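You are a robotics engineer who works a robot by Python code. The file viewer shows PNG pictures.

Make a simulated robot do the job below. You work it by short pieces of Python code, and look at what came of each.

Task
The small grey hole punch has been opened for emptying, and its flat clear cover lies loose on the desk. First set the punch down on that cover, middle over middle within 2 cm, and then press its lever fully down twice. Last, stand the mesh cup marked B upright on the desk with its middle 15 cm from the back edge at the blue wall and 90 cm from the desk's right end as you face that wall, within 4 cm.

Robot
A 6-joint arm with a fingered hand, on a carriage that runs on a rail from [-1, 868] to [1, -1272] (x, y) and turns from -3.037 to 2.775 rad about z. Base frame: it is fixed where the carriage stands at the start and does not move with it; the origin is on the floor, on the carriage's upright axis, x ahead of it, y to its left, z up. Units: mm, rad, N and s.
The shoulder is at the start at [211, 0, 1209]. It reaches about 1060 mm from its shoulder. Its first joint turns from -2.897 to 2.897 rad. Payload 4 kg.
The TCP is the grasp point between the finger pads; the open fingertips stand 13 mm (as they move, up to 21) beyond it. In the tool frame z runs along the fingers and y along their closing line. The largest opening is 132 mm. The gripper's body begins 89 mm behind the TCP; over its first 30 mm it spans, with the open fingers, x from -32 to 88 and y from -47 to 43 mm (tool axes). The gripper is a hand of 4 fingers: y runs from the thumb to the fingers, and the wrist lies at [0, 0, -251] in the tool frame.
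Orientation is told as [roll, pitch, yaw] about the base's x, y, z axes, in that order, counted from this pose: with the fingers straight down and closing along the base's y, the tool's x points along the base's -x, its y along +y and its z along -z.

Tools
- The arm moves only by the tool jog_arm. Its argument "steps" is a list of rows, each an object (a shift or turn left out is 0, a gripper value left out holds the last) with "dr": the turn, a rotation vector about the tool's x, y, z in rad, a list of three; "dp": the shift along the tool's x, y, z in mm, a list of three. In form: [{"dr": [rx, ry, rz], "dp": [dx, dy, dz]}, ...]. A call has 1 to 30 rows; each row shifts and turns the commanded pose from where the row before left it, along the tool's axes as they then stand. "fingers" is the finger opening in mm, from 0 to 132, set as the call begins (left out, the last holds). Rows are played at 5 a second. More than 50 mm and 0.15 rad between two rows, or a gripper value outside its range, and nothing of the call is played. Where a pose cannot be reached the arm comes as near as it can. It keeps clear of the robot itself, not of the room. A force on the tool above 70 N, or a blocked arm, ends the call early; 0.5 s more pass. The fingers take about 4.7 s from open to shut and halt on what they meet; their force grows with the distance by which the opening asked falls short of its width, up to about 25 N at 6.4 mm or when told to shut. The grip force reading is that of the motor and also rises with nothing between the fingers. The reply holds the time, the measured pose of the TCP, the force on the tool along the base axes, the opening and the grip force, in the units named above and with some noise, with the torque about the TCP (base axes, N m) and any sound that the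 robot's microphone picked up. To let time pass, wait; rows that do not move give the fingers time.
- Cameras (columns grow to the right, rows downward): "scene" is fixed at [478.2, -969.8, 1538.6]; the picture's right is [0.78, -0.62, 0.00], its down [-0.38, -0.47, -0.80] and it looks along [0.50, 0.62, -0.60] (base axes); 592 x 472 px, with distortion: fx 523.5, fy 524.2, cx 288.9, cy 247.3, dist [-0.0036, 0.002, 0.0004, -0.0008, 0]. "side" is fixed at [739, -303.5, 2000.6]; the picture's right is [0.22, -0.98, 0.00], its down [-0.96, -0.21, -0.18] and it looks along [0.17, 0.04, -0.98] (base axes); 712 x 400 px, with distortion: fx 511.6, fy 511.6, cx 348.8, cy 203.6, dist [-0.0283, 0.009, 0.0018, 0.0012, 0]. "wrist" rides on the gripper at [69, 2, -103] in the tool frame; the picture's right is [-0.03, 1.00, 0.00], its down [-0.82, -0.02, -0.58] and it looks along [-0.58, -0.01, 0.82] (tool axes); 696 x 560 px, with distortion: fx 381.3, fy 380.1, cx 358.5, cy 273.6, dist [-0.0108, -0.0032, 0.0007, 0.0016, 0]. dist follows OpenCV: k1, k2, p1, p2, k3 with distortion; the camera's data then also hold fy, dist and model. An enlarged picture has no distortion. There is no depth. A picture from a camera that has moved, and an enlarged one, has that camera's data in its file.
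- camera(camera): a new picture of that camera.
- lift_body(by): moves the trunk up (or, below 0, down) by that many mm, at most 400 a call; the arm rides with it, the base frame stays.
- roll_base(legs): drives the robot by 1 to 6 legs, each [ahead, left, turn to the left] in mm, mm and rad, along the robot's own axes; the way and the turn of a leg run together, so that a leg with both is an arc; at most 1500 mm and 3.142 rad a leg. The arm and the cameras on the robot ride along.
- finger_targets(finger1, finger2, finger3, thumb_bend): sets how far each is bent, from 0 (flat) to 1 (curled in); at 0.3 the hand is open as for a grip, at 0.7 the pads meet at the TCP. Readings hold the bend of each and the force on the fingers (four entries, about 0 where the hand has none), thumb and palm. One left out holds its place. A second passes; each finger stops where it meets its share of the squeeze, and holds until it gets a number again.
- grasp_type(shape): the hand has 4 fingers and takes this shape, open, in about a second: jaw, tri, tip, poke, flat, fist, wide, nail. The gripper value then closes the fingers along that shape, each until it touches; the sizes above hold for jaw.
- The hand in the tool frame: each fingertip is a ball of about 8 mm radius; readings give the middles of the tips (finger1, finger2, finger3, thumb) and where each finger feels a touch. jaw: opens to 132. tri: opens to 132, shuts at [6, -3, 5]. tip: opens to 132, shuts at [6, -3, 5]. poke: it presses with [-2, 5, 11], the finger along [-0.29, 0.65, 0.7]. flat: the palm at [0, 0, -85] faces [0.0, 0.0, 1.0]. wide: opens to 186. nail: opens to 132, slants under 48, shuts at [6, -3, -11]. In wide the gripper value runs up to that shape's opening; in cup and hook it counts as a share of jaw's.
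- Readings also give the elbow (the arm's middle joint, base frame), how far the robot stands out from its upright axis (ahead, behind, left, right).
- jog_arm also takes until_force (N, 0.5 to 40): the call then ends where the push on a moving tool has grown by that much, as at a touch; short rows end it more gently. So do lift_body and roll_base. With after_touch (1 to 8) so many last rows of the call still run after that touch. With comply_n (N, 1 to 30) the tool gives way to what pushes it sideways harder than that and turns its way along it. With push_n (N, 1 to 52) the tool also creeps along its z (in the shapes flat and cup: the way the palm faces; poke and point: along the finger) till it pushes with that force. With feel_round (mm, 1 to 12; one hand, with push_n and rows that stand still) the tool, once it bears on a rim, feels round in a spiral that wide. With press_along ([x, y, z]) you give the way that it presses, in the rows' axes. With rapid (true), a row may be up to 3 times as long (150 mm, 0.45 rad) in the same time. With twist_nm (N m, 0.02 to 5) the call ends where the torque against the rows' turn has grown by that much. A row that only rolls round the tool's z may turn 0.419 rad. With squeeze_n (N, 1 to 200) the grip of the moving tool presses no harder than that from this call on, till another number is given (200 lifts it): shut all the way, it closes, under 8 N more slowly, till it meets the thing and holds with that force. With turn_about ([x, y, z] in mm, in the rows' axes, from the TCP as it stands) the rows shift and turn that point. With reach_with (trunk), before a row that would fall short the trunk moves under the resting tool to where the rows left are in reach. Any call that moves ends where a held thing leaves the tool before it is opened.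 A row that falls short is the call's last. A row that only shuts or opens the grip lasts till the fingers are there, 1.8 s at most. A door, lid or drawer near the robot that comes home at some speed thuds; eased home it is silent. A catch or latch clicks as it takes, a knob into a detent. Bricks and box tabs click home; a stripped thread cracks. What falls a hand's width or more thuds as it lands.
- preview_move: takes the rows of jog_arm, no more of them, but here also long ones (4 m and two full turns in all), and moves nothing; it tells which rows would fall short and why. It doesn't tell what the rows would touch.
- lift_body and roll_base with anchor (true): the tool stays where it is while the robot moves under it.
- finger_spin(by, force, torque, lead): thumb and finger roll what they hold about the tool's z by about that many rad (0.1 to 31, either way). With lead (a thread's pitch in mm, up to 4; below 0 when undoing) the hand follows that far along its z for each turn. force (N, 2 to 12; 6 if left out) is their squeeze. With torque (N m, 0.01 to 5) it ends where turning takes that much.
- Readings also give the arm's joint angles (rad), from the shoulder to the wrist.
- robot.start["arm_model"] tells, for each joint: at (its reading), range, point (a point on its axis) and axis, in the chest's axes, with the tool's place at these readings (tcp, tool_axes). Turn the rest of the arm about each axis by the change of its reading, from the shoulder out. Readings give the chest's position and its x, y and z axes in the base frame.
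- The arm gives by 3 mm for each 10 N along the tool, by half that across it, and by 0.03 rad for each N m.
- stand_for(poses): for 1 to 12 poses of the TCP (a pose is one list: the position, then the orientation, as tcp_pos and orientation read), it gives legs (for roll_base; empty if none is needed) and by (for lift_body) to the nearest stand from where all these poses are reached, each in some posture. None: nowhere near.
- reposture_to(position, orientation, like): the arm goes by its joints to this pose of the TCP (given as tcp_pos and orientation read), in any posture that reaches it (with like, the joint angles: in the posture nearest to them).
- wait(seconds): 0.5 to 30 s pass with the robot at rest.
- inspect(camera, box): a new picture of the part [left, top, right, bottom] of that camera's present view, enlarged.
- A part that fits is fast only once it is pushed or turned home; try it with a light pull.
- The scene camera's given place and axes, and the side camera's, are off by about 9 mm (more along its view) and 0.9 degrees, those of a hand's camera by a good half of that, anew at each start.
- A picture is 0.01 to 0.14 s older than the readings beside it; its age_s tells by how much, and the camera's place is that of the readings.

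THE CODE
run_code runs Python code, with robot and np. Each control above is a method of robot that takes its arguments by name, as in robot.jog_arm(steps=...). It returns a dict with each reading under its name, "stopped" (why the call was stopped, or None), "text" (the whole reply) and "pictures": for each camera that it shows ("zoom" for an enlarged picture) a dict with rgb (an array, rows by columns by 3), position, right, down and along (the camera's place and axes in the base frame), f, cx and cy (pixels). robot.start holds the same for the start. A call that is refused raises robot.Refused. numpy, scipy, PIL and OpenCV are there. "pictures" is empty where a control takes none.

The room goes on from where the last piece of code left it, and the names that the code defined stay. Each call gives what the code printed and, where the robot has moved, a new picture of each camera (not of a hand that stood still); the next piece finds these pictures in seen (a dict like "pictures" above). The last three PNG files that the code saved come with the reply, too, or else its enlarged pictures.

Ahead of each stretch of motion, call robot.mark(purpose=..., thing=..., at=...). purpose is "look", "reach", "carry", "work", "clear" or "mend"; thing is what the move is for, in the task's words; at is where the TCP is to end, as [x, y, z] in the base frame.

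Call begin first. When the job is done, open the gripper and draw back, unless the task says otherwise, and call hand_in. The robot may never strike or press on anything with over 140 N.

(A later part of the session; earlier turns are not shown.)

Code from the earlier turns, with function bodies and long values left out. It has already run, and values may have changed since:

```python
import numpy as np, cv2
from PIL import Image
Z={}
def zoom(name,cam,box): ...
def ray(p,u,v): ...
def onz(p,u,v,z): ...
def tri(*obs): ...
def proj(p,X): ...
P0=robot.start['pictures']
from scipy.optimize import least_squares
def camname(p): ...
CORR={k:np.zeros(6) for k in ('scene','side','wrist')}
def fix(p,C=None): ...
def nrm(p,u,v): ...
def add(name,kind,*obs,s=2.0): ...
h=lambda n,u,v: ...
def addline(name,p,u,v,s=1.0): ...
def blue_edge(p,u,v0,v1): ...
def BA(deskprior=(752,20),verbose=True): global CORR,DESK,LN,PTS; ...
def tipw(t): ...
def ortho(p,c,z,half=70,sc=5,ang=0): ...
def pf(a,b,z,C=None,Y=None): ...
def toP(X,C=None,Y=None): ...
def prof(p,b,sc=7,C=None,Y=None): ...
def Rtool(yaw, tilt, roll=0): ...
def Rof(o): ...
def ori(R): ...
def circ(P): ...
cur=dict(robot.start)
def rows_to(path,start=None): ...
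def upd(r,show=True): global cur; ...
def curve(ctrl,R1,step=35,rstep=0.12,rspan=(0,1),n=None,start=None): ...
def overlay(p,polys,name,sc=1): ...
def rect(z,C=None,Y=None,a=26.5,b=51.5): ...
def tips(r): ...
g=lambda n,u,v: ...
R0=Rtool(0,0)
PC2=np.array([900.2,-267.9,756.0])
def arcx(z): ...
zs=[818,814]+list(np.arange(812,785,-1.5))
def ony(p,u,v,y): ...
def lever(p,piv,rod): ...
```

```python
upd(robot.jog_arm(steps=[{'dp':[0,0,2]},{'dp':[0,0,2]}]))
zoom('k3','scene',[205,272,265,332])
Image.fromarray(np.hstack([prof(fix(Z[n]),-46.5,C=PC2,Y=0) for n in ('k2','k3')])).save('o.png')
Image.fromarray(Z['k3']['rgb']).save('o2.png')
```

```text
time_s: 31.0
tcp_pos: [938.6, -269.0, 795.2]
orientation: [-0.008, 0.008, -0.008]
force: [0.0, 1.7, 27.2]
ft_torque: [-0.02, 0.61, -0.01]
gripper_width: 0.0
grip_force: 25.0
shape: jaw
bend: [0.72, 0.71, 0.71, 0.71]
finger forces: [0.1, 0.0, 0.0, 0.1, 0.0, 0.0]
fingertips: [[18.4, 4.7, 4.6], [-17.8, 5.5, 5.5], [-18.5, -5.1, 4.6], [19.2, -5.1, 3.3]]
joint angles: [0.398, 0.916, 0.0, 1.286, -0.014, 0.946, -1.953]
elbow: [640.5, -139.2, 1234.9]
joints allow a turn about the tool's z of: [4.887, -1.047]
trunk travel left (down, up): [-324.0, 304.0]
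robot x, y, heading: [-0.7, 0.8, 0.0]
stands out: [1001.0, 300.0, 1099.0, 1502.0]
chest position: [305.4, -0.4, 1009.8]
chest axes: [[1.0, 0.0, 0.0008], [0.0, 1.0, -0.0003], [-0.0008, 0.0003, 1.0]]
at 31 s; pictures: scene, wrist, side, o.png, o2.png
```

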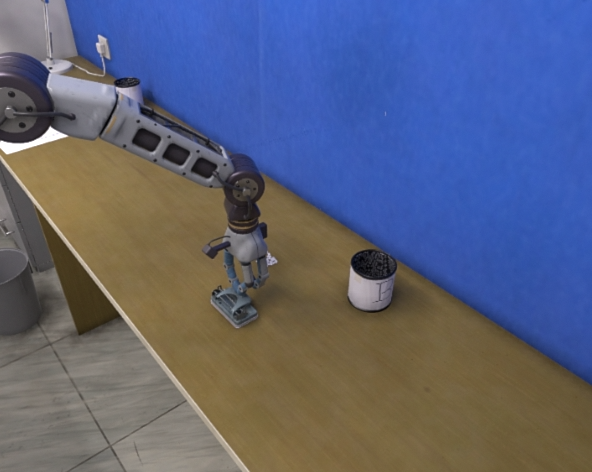

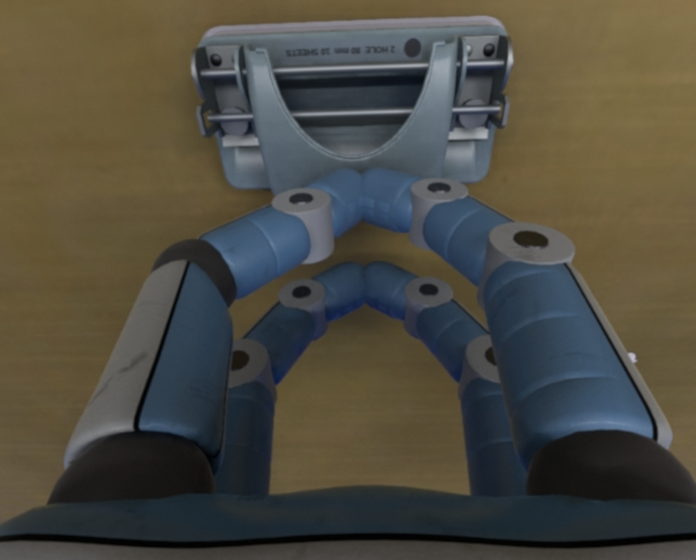

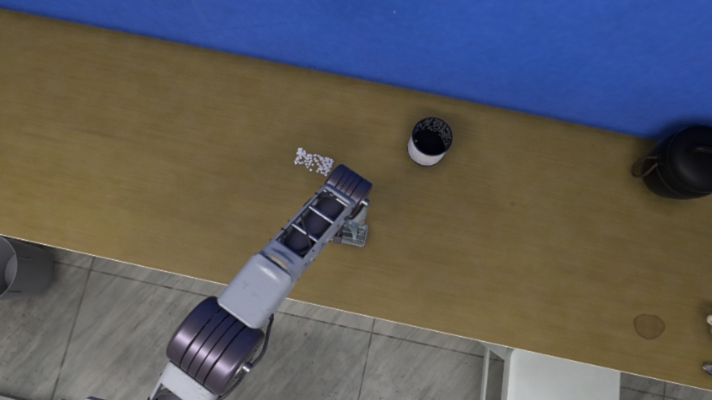

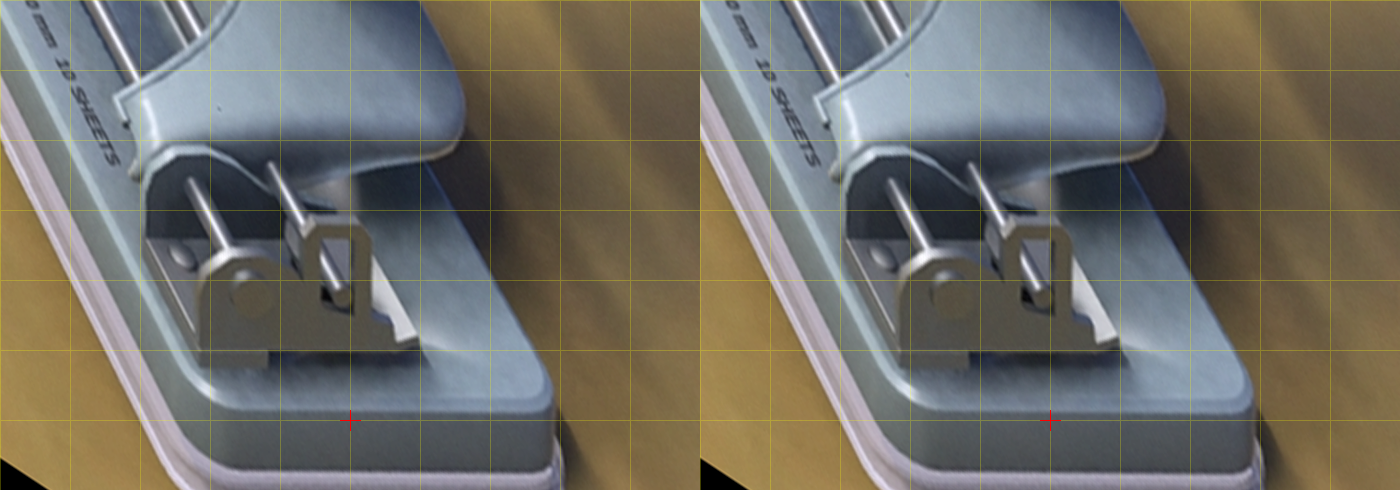

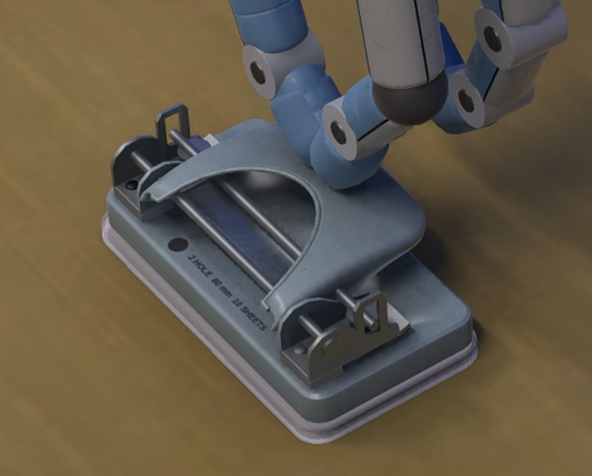

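```python
st=[np.array([937.7,-268,783.]),R0]
up=[(937.7,789),(937.2,795),(935.5,801),(932.8,807),(930.5,812),(930,817)]
upd(robot.jog_arm(steps=rows_to([([x,-268,z],R0) for x,z in up],start=st)))
zoom('k4','scene',[205,272,265,332])
```

```text
time_s: 32.6
tcp_pos: [930.1, -266.5, 816.0]
orientation: [-0.007, 0.001, -0.007]
force: [0.7, -0.2, 0.8]
ft_torque: [0.0, 0.0, -0.01]
gripper_width: 0.0
grip_force: 25.1
shape: jaw
bend: [0.72, 0.71, 0.71, 0.71]
finger forces: [0.0, 0.1, 0.0, 0.0, 0.0, 0.1]
fingertips: [[18.1, 3.3, 5.3], [-17.8, 5.5, 5.5], [-18.5, -5.1, 4.6], [18.1, -4.7, 3.7]]
joint angles: [0.403, 0.864, 0.0, 1.328, -0.007, 0.949, -1.963]
elbow: [625.4, -136.8, 1252.8]
joints allow a turn about the tool's z of: [4.887, -1.047]
trunk travel left (down, up): [-324.0, 304.0]
robot x, y, heading: [-0.7, 0.8, 0.0]
stands out: [990.0, 300.0, 1099.0, 1502.0]
chest position: [308.0, 0.5, 1007.6]
chest axes: [[1.0, 0.0, 0.0], [0.0, 1.0, 0.0], [0.0, 0.0, 1.0]]
at 33 s; pictures: scene, wrist, side, 085_zoom.png
```

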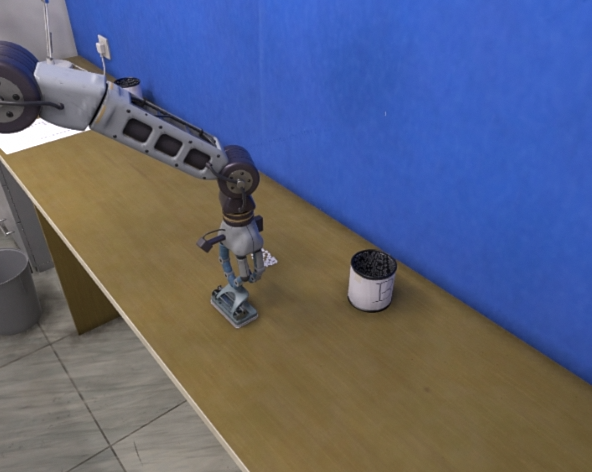

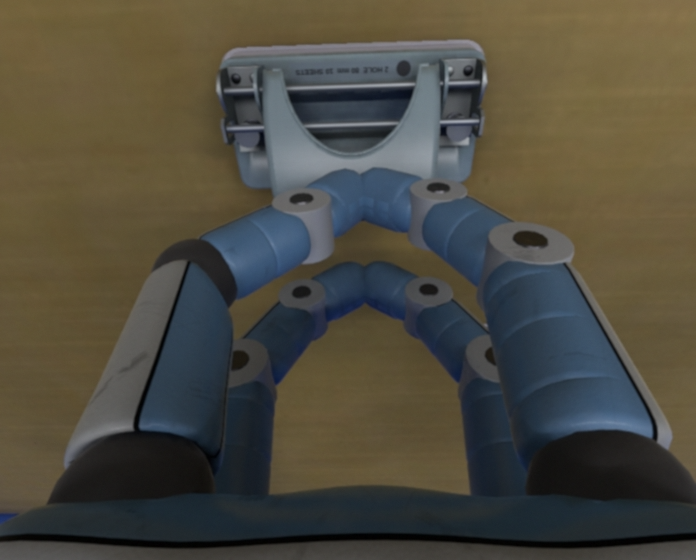

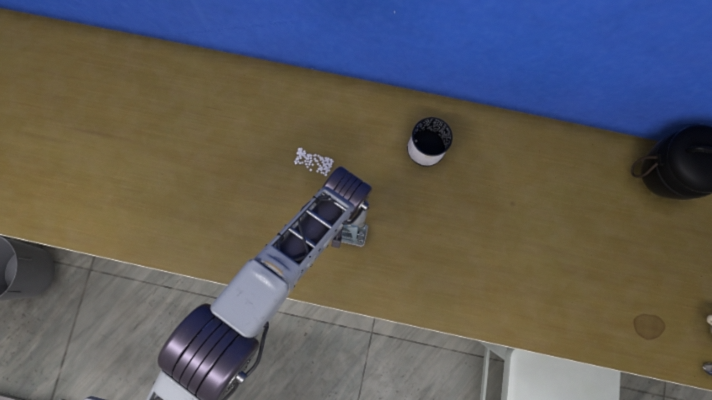

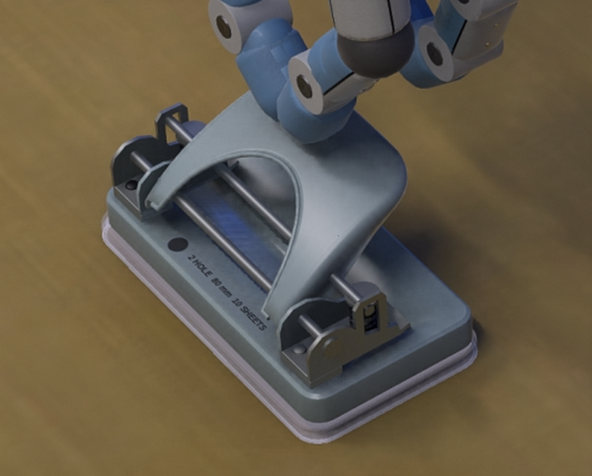

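```python
robot.mark(purpose='work',thing='lever of the hole punch',at=[938,-268,795])
st=[np.array([930,-268,817.]),R0]
dn=[(930.2,813),(931.2,809),(933.2,805),(935,801),(936.4,797),(937.3,793),(937.7,789.5),(937.7,786.5),(937.7,784.5),(937.7,783.2)]
upd(robot.jog_arm(steps=rows_to([([x,-268,z],R0) for x,z in dn],start=st)))
zoom('k5','scene',[205,272,265,332])
Image.fromarray(np.hstack([prof(fix(Z[n]),-46.5,C=PC2,Y=0) for n in ('k3','k5')])).save('o.png')
```

```text
time_s: 34.7
tcp_pos: [939.2, -269.0, 794.2]
orientation: [-0.011, 0.009, -0.006]
force: [-1.4, -0.3, 24.2]
ft_torque: [-0.03, 0.61, -0.01]
gripper_width: 0.3
grip_force: 25.4
shape: jaw
bend: [0.72, 0.72, 0.71, 0.7]
finger forces: [0.0, 0.1, 0.1, 0.0, 0.1, 0.0]
fingertips: [[17.5, 4.0, 2.7], [-18.4, 4.0, 4.3], [-18.4, -5.4, 4.0], [18.7, -6.0, 3.4]]
joint angles: [0.398, 0.916, 0.0, 1.286, -0.016, 0.944, -1.953]
elbow: [638.9, -142.7, 1235.4]
joints allow a turn about the tool's z of: [4.887, -1.047]
trunk travel left (down, up): [-324.0, 304.0]
robot x, y, heading: [-0.7, 0.8, 0.0]
stands out: [1000.0, 300.0, 1099.0, 1502.0]
chest position: [305.3, -0.4, 1009.5]
chest axes: [[1.0, 0.0001, 0.0008], [-0.0001, 1.0, -0.0002], [-0.0008, 0.0002, 1.0]]
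heard: thud
at 35 s; pictures: scene, wrist, side, o.png
```

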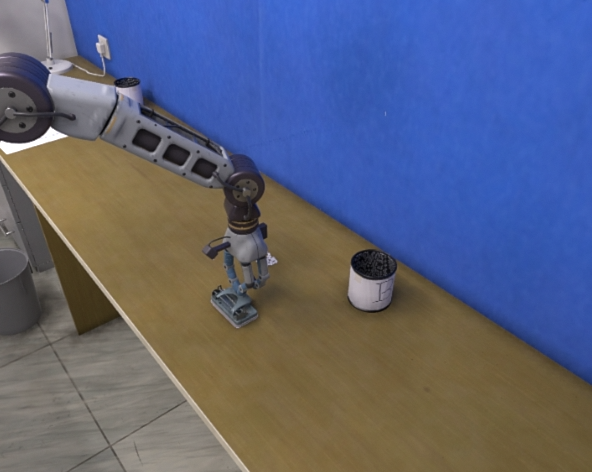

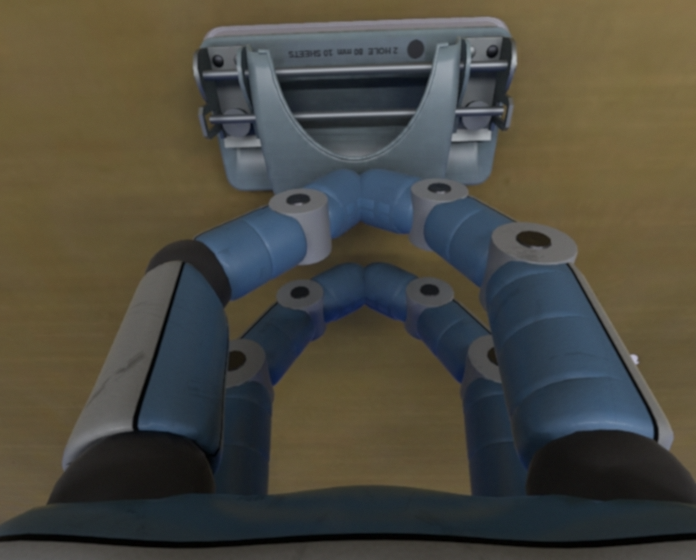

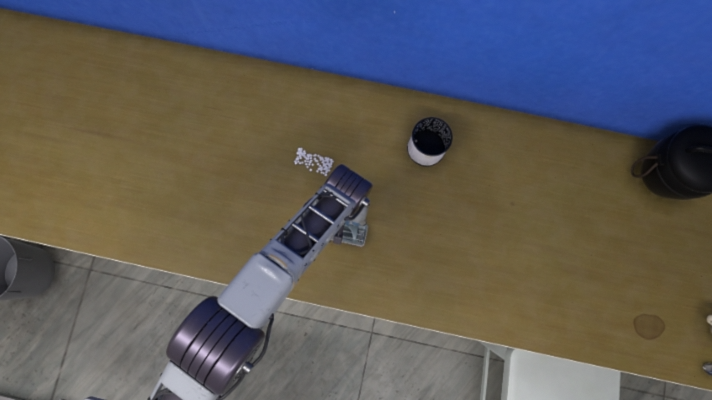

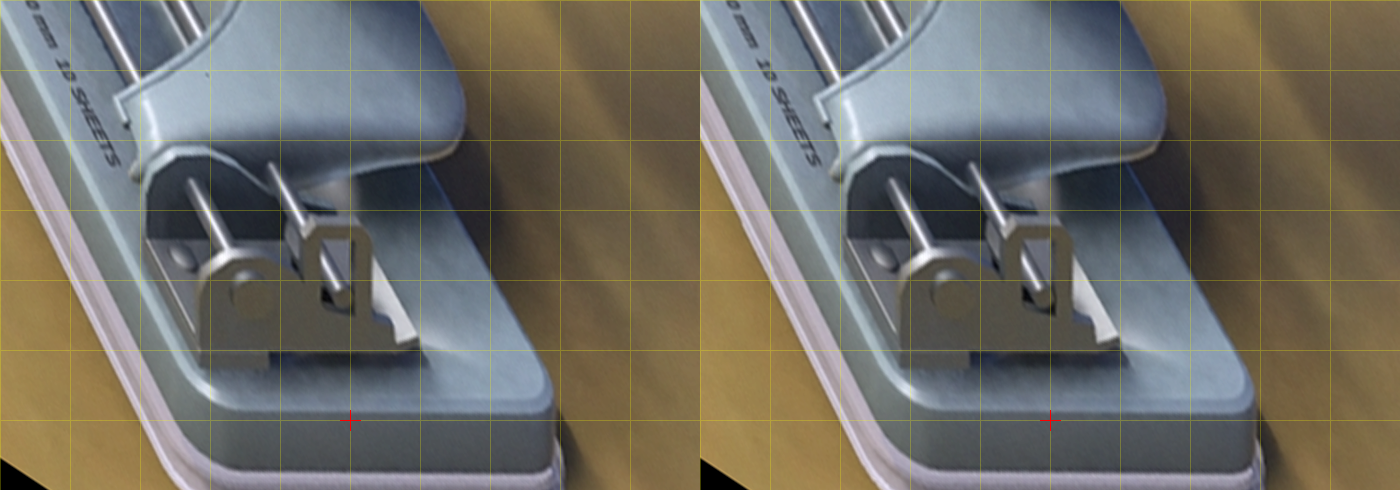

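```python
robot.mark(purpose='clear',thing='lever of the hole punch',at=[930,-268,828])
st=[np.array([937.7,-268,783.2]),R0]
up=[(937.7,789),(937.2,795),(935.5,801),(932.8,807),(930.5,814),(930,828)]
upd(robot.jog_arm(steps=rows_to([([x,-268,z],R0) for x,z in up],start=st)))
w0=fix(P0['wrist']);print('panel',onz(w0,30,237,0),onz(w0,2,188,0))
Rpre=Rtool(-1.22,0.87);Rc=Rtool(-1.0,0.87)
path=curve([[935,-268,915],[1000,-280,965],[1070,-310,945]],Rpre,n=22,rspan=(.08,1))
path2=curve([[1105,-352,885],[1150,-421,815]],Rc,start=path[-1],n=8)
print(robot.preview_move(steps=rows_to(path+path2))['text'])
print(max(np.linalg.norm(r['dr']) for r in rows_to(path)))
```

```text
time_s: 36.3
tcp_pos: [930.4, -267.3, 826.6]
orientation: [-0.007, 0.002, -0.006]
force: [0.4, 0.4, 0.3]
ft_torque: [0.0, -0.01, 0.0]
gripper_width: 0.0
grip_force: 24.6
shape: jaw
bend: [0.72, 0.72, 0.71, 0.71]
finger forces: [0.0, 0.0, 0.0, 0.1, 0.1, 0.0]
fingertips: [[18.2, 5.1, 3.2], [-18.4, 4.0, 4.3], [-18.4, -5.4, 4.0], [19.2, -4.4, 4.2]]
joint angles: [0.403, 0.852, 0.0, 1.321, -0.007, 0.969, -1.963]
elbow: [622.7, -135.7, 1255.9]
joints allow a turn about the tool's z of: [4.887, -1.047]
trunk travel left (down, up): [-324.0, 304.0]
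robot x, y, heading: [-0.7, 0.8, 0.0]
stands out: [990.0, 300.0, 1099.0, 1502.0]
chest position: [307.7, 0.7, 1008.5]
chest axes: [[1.0, 0.0001, 0.0], [-0.0001, 1.0, 0.0], [0.0, 0.0, 1.0]]
panel [ 1110.64579307 -1578.72562186     0.        ] [  925.81287015 -1575.91060895     0.        ]
every row is in reach
fingertips at the last pose, as now bent (base frame): [[1149.0, -412.0, 799.0], [1161.0, -431.0, 826.0], [1154.0, -436.0, 826.0], [1141.0, -416.0, 798.0]]
0.09249294135229996
at 36 s; pictures: scene, wrist, side
```

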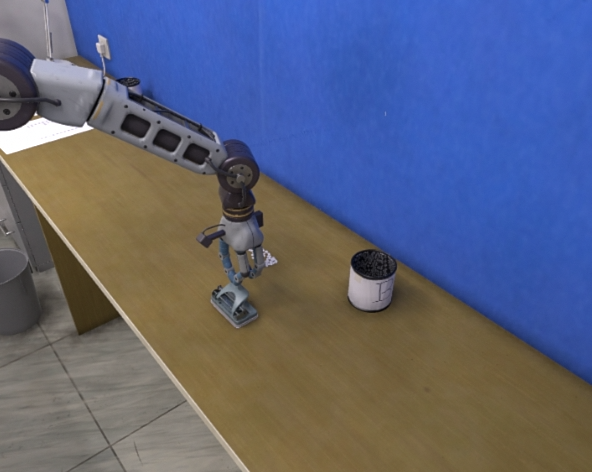

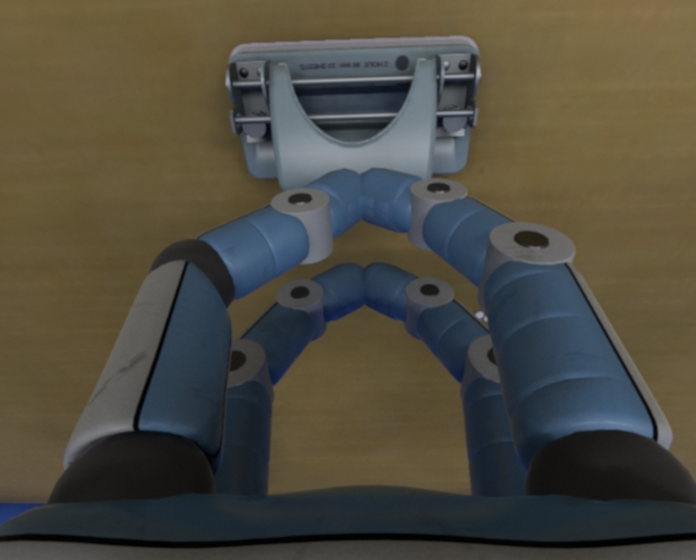

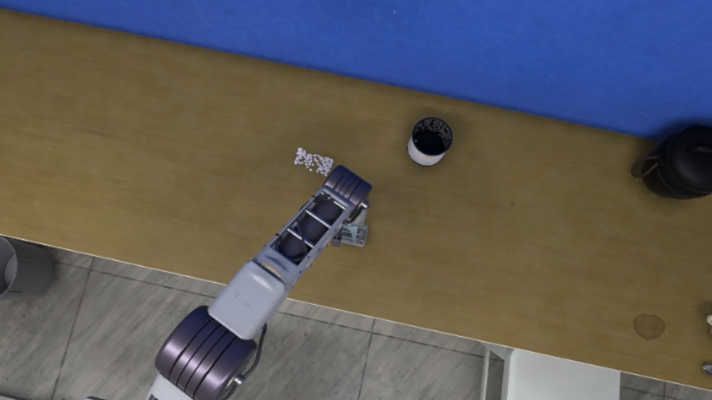

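```python
robot.mark(purpose='reach',thing='mesh cup marked B',at=[1152,-424,812])
Rpre=Rtool(-1.27,0.87)
path=curve([[935,-268,915],[1010,-272,965],[1080,-305,945]],Rpre,n=22,rspan=(.08,1))
upd(robot.jog_arm(steps=rows_to(path),fingers=132))
pw_=robot.camera(camera='wrist')['pictures']['wrist']
print(proj(fix(pw_),[[715,-1600,750],[900,-1600,750],[1100,-1600,750],[1299,-1600,750]]))
```

```text
time_s: 41.2
tcp_pos: [1078.1, -304.6, 946.3]
orientation: [-0.001, -0.864, -1.268]
force: [-0.2, 1.3, 0.7]
ft_torque: [-0.03, -0.03, -0.03]
gripper_width: 131.9
grip_force: 0.0
shape: jaw
bend: [0.3, 0.3, 0.3, 0.3]
finger forces: [0.1, 0.0, 0.1, 0.0, 0.1, 0.1]
fingertips: [[18.4, 74.1, 5.6], [-17.8, 74.2, 4.4], [-17.9, -73.9, 4.8], [19.4, -74.3, 4.9]]
joint angles: [0.169, 0.941, 0.0, 1.054, -0.986, 0.949, 0.054]
elbow: [666.9, -63.6, 1229.5]
joints allow a turn about the tool's z of: [2.967, -2.967]
trunk travel left (down, up): [-324.0, 304.0]
robot x, y, heading: [-0.7, 0.8, 0.0]
stands out: [1166.0, 300.0, 1099.0, 1502.0]
chest position: [307.6, 0.7, 1008.5]
chest axes: [[1.0, 0.0, 0.0001], [0.0, 1.0, 0.0], [-0.0001, 0.0, 1.0]]
[[145.92320784 246.21294039]
 [204.27166211 247.60379221]
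 [262.76405101 249.02561911]
 [316.62847556 250.3570512 ]]
at 41 s; pictures: scene, wrist, side
```

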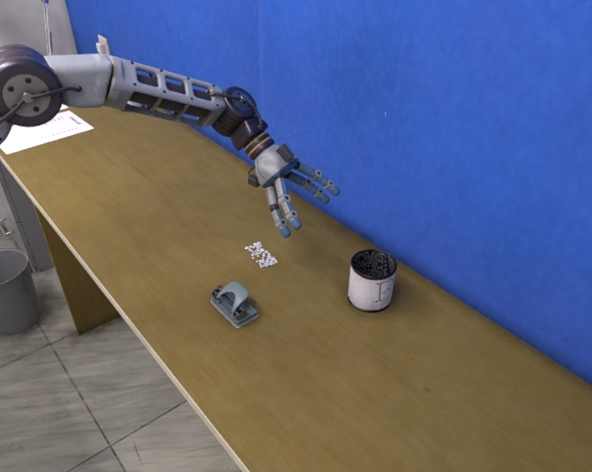

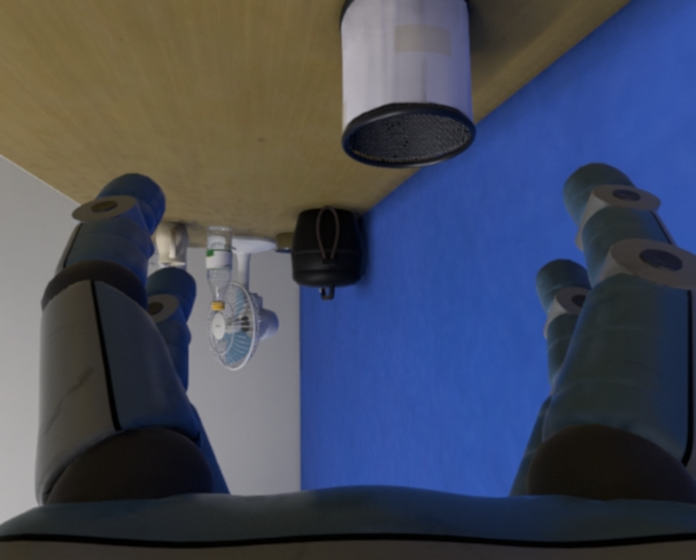

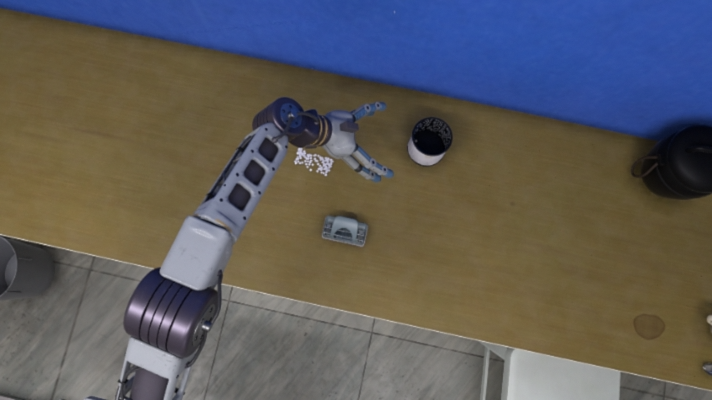

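```python
P8=dict(seen);r8=cur
zoom('m1','wrist',[180,200,300,296]);zoom('m2','wrist',[140,110,330,262]);zoom('m3','side',[610,295,712,400])
for n in ('m1','m2','m3'): Image.fromarray(cv2.resize(Z[n]['rgb'],None,fx=2,fy=2,interpolation=cv2.INTER_CUBIC)).save(n+'.png')
```

```text
at 41 s; pictures: m1.png, m2.png, m3.png
```

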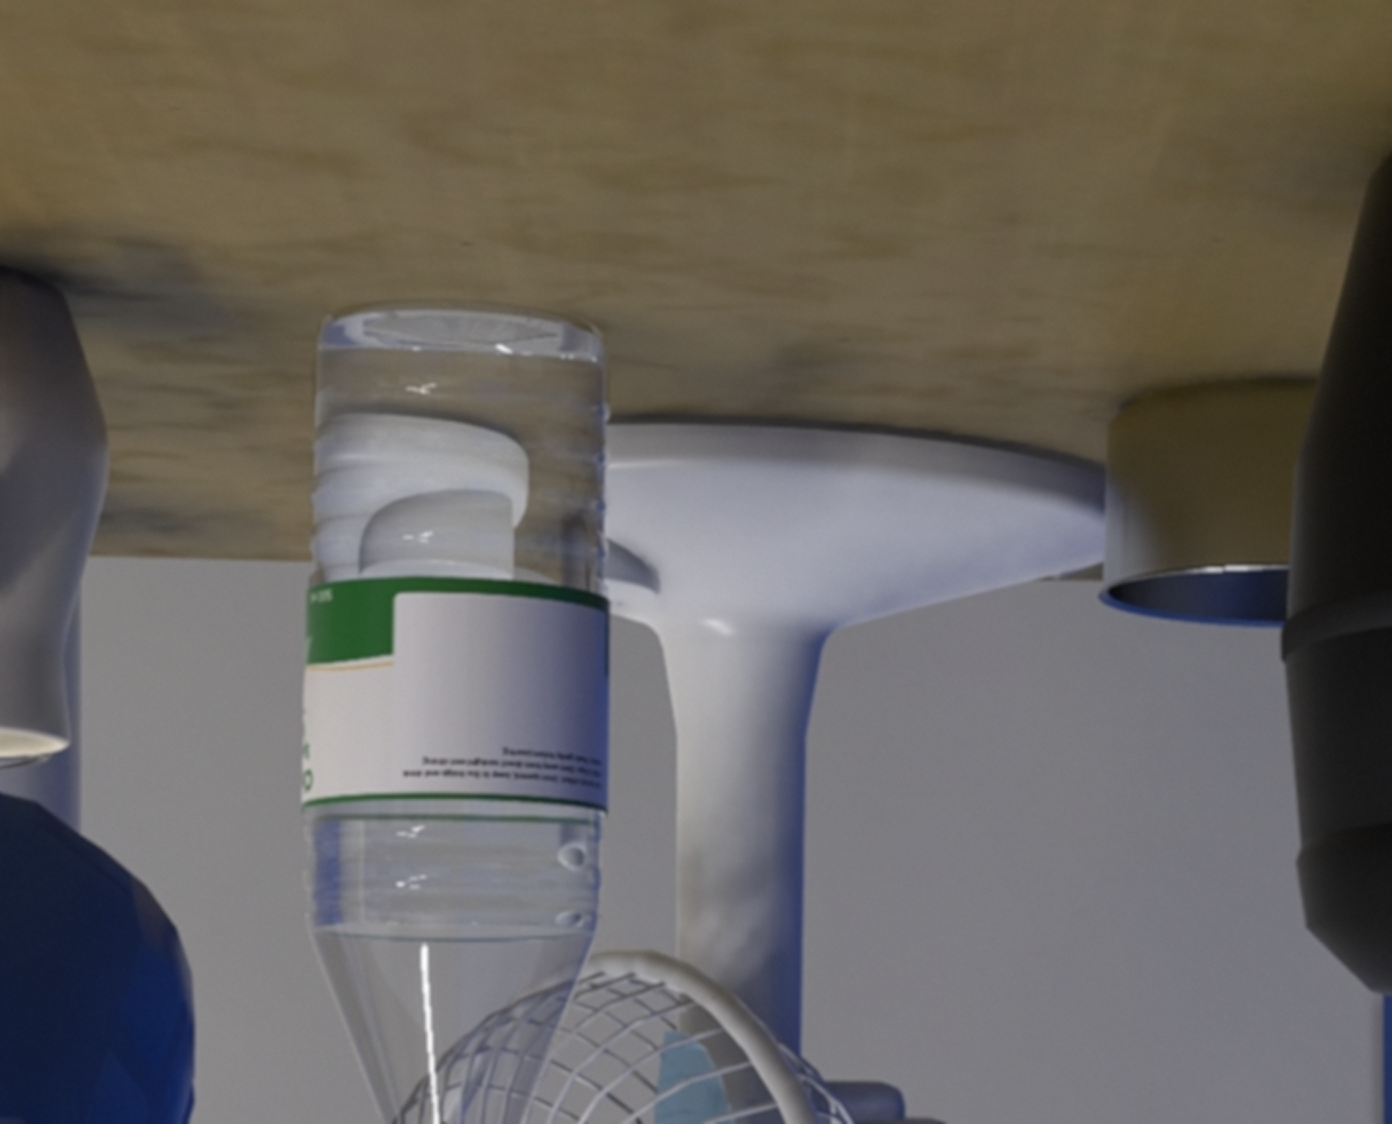

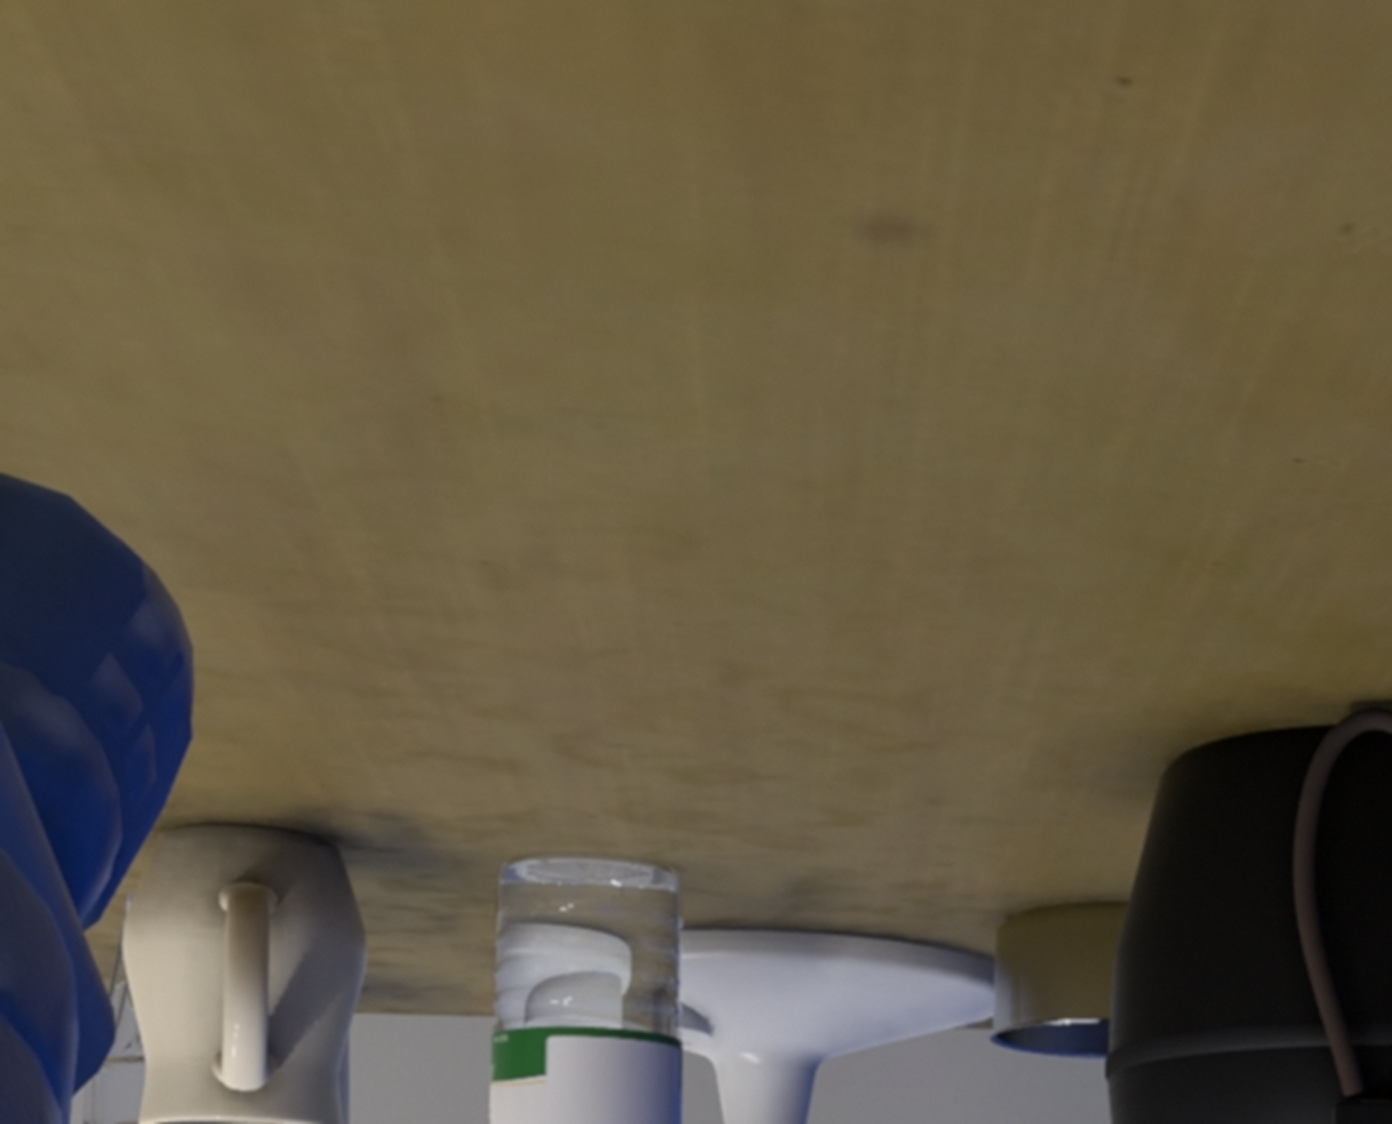

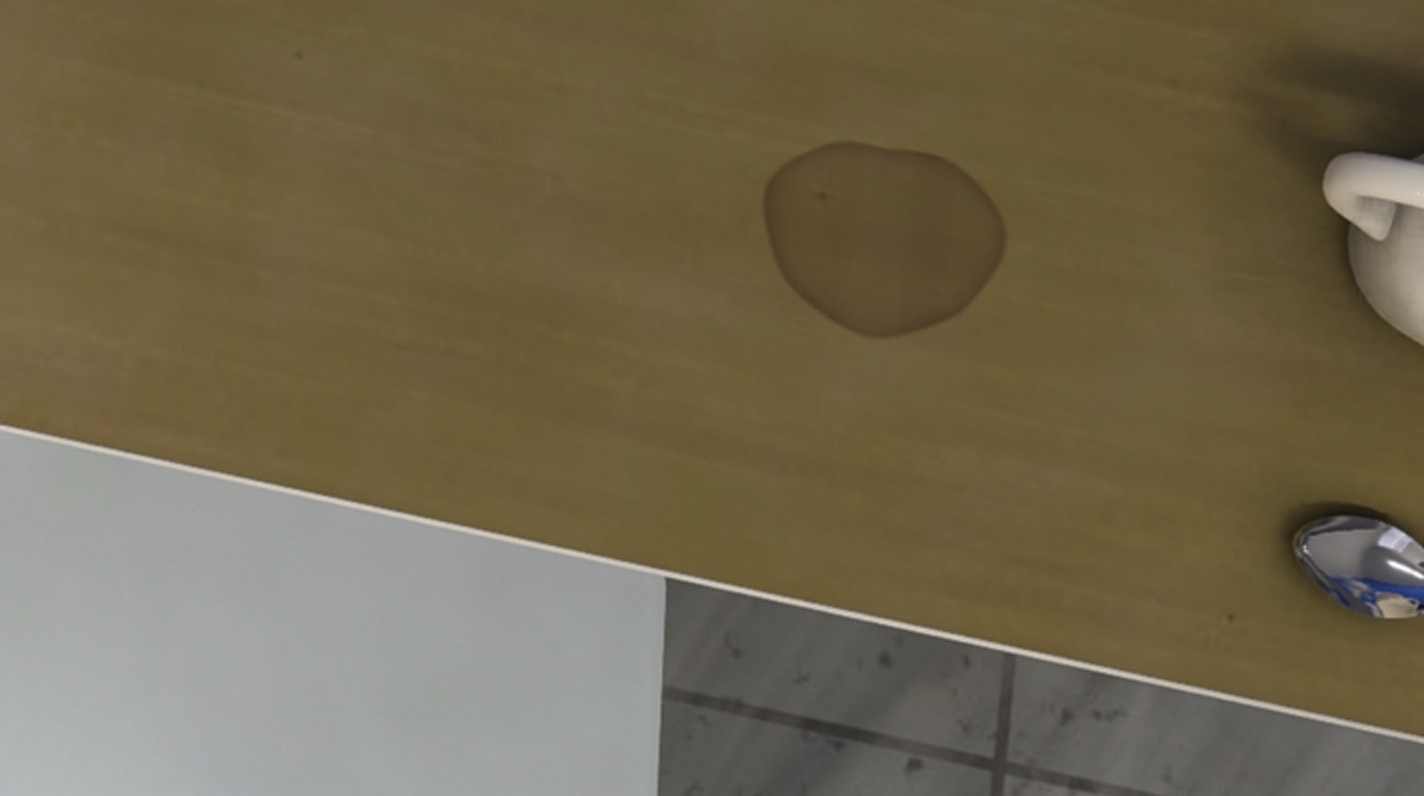

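```python
m1,m2=fix(Z['m1']),fix(Z['m2'])
END=[(100,557),(300,562),(1070,579)]
print('end raw',[onz(m1,u/2-.25,v/2-.25,DESK).round() for u,v in END])
SP={'a':g('m2',888,230),'b':g('m2',1123,81),'c':g('m2',1345,229),'d':g('m2',1299,461),'e':g('m2',437,400),'f':g('m1',466,243),'g':g('m1',1216,240)}
SPX={k:onz(fix(p),u,v,DESK) for k,(p,u,v) in SP.items()};print({k:v.round() for k,v in SPX.items()},PTS['s5'])
zoom('n1','wrist',[0,140,90,215]);zoom('n2','wrist',[350,155,430,225]);zoom('n3','wrist',[470,0,640,135])
zoom('n4','side',[470,160,590,265]);zoom('n5','side',[610,190,712,290])
overlay(Z['n4'],[[x] for x in SPX.values()],'o1.png',2);overlay(Z['n5'],[[x] for x in SPX.values()],'o2.png',2)
Image.fromarray(np.hstack([Z[n]['rgb'] for n in ('n1','n2','n3')])).save('o3.png')
print([Z[n]['position'] for n in ('m1','m2','n1','n2','n3')],[Z[n]['along'] for n in ('m1','m2','n1','n2','n3')])
```

```text
end raw [array([  848., -1604.,   750.]), array([  904., -1604.,   750.]), array([ 1133., -1599.,   750.])]
{'a': array([1058., -661.,  750.]), 'b': array([1091., -598.,  750.]), 'c': array([1135., -641.,  750.]), 'd': array([1148., -757.,  750.]), 'e': array([ 974., -764.,  750.]), 'f': array([  980., -1144.,   750.]), 'g': array([ 1132., -1108.,   750.])} [1056.00031987 -659.6014602   750.44953611]
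[array([1042.9, -187.4,  957.3]), array([1042.9, -187.4,  957.3]), array([1042.9, -187.4,  957.3]), array([1042.9, -187.4,  957.3]), array([1042.9, -187.4,  957.3])] [array([ 0.282 , -0.9551, -0.0904]), array([ 0.282 , -0.9551, -0.0904]), array([ 0.282 , -0.9551, -0.0904]), array([ 0.282 , -0.9551, -0.0904]), array([ 0.282 , -0.9551, -0.0904])]
at 41 s; pictures: o1.png, o2.png
```

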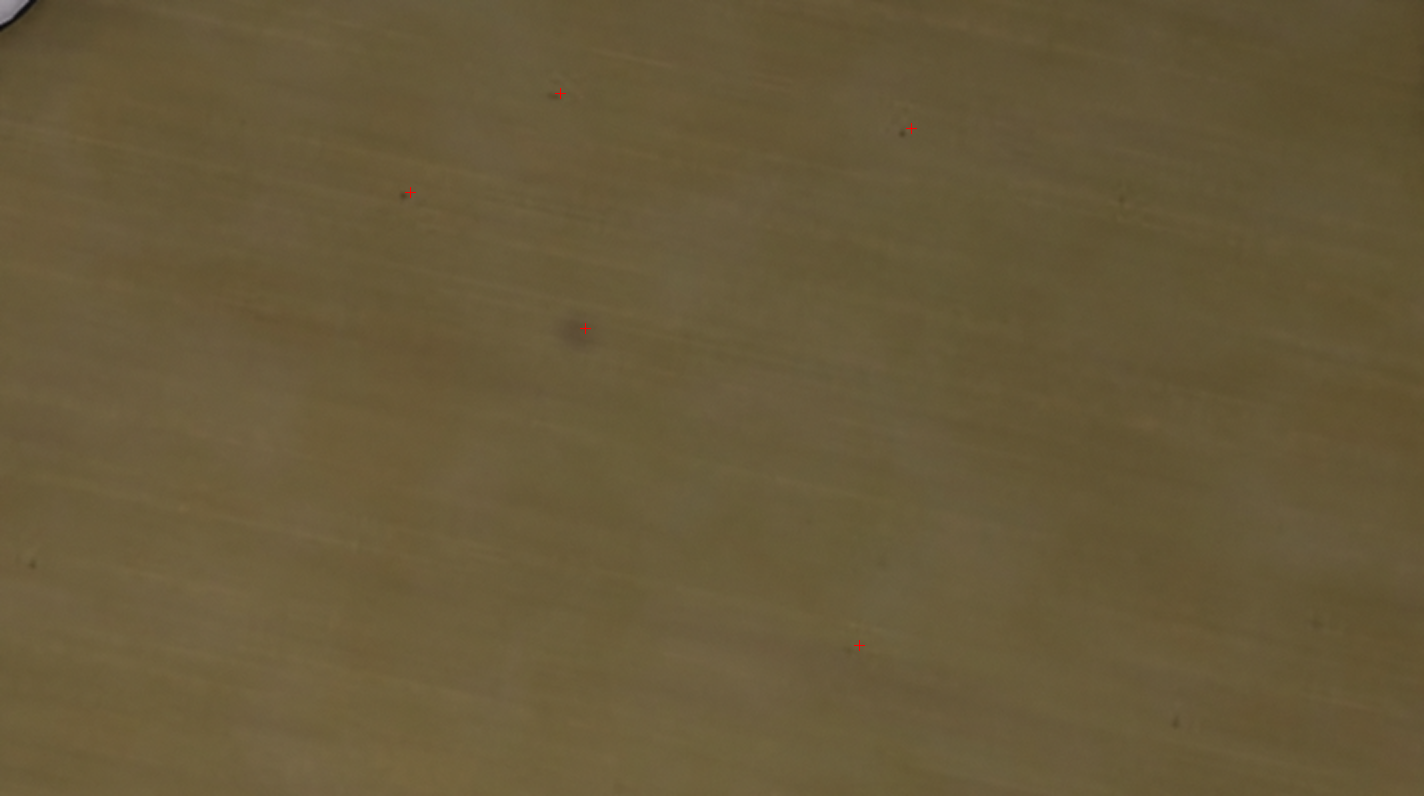

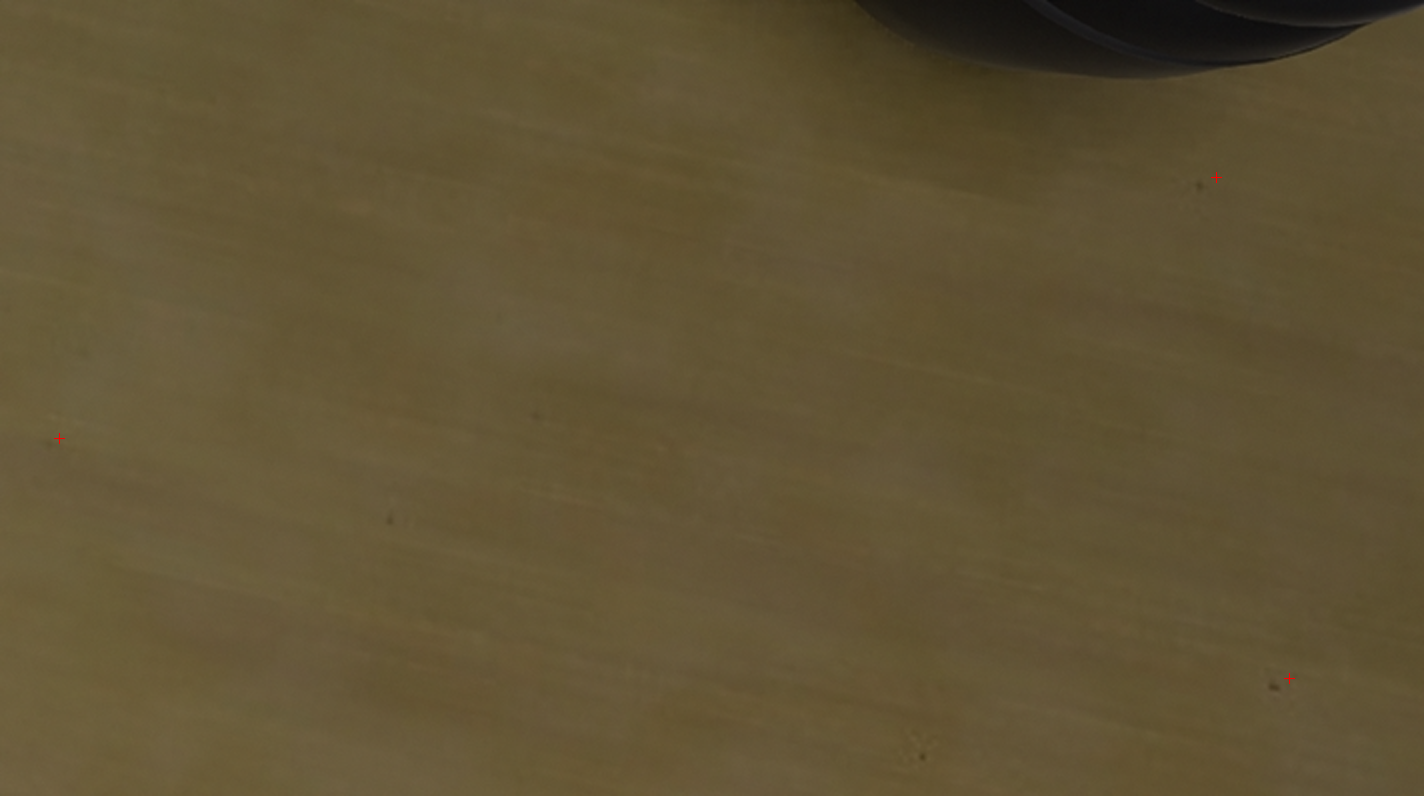

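```python
SS={'a':g('n4',577,332),'b':g('n4',403,196),'c':g('n4',552,96),'d':g('n4',902,133),'e':g('n4',848,650),'f':g('n5',1274,686),'g':g('n5',1199,186)}
XS={k:onz(fix(p),u,v,DESK) for k,(p,u,v) in SS.items()}
def rs(x):
    C=dict(CORR);C['wrist']=CORR['wrist']+x
    return np.r_[np.concatenate([(proj(fix(SP[k][0],C),XS[k])[0]-SP[k][1:])/1.0 for k in SP]),x[:3]/.004,x[3:]/2]
x=least_squares(rs,np.zeros(6),x_scale=[.001]*3+[1]*3).x;C=dict(CORR);C['wrist']=CORR['wrist']+x
E=np.array([onz(fix(Z['m1'],C),u/2-.25,v/2-.25,DESK) for u,v in END]);print(x,E.round())
YEND=E[:,1].mean();TGT=np.array([LN[0]+LN[2]*(-700)-150,YEND+900]);print('target',TGT)
cs,ct=fix(Z['cs']),fix(Z['ct']);w8=fix(P8['wrist'])
for H in (94,96,98):
    print(H,circ([onz(cs,u,v,DESK+H) for u,v in [(150,135),(280,54),(429,155),(300,230),(190,76),(400,203)]]),circ([onz(ct,u,v,DESK+H) for u,v in [(245,160),(368,43),(493,165),(368,282)]]),circ([onz(w8,u,v,DESK+H) for u,v in [(341,142),(410,102),(476,128),(405,168)]]))
CUP=circ([onz(ct,u,v,DESK+96) for u,v in [(245,160),(368,43),(493,165),(368,282)]])[0]
Rc=Rtool(-1.0,0.87)
G=np.r_[CUP,808]-5*Rc[:,2]
path=curve([G-70*Rc[:,2],G],Rc,step=26,rspan=(0,.6))
# clearance of the fingertips from the cup's wall on the way
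tl=np.array([[18,74,5],[-18,74,5],[-18,-74,5],[18,-74,5]])
print(G,[round(float(np.min(np.linalg.norm((p+tl@R.T)[:,:2]-CUP,axis=1))-56)) for p,R in path])
pv=robot.preview_move(steps=rows_to(path))['text'];print(pv)
if pv.startswith('every'):
    upd(robot.jog_arm(steps=rows_to(path)))
    zoom('q1','side',[370,90,480,190]);zoom('q2','scene',[300,200,430,320])
```

```text
[ 0.00084109 -0.00365843 -0.00026626  0.5917277  -0.00187286 -1.8386448 ] [[  843. -1597.   750.]
 [  899. -1597.   750.]
 [ 1128. -1591.   750.]]
target [1148.64275102 -695.16567219]
94 (array([1152.6, -424.4]), 48.0) (array([1151.7, -423.4]), 47.8) (array([1152.7, -425.4]), 51.1)
96 (array([1150.6, -426. ]), 47.9) (array([1150.9, -423.2]), 47.7) (array([1150.8, -421.2]), 50.2)
98 (array([1148.7, -427.6]), 47.8) (array([1150.2, -422.9]), 47.6) (array([1148.9, -417.1]), 49.3)
[1148.83515656 -419.98419688  811.22413274] [65, 59, 52, 44, 36, 28, 22, 19, 18, 19]
every row is in reach
fingertips at the last pose, as now bent (base frame): [[1209.0, -375.0, 794.0], [1221.0, -394.0, 822.0], [1097.0, -475.0, 822.0], [1084.0, -454.0, 793.0]]
time_s: 43.6
tcp_pos: [1150.4, -422.8, 811.2]
orientation: [-0.002, -0.87, -0.999]
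force: [0.4, -1.2, 0.4]
ft_torque: [0.0, -0.02, 0.0]
gripper_width: 131.9
grip_force: 0.1
shape: jaw
bend: [0.3, 0.3, 0.3, 0.3]
finger forces: [0.1, 0.0, 0.0, 0.1, 0.0, 0.0]
fingertips: [[18.4, 74.1, 5.6], [-17.8, 74.2, 4.4], [-17.9, -73.9, 4.8], [19.4, -74.3, 4.9]]
joint angles: [0.339, 1.314, 0.0, 0.642, -0.904, 0.642, -0.312]
elbow: [704.8, -141.8, 1075.1]
joints allow a turn about the tool's z of: [3.316, -2.618]
trunk travel left (down, up): [-324.0, 304.0]
robot x, y, heading: [-0.7, 0.8, 0.0]
stands out: [1234.0, 300.0, 1099.0, 1502.0]
chest position: [307.7, 0.7, 1008.5]
chest axes: [[1.0, 0.0, 0.0], [0.0, 1.0, 0.0], [0.0, 0.0, 1.0]]
at 44 s; pictures: scene, wrist, side, 106_zoom.png, 107_zoom.png
```

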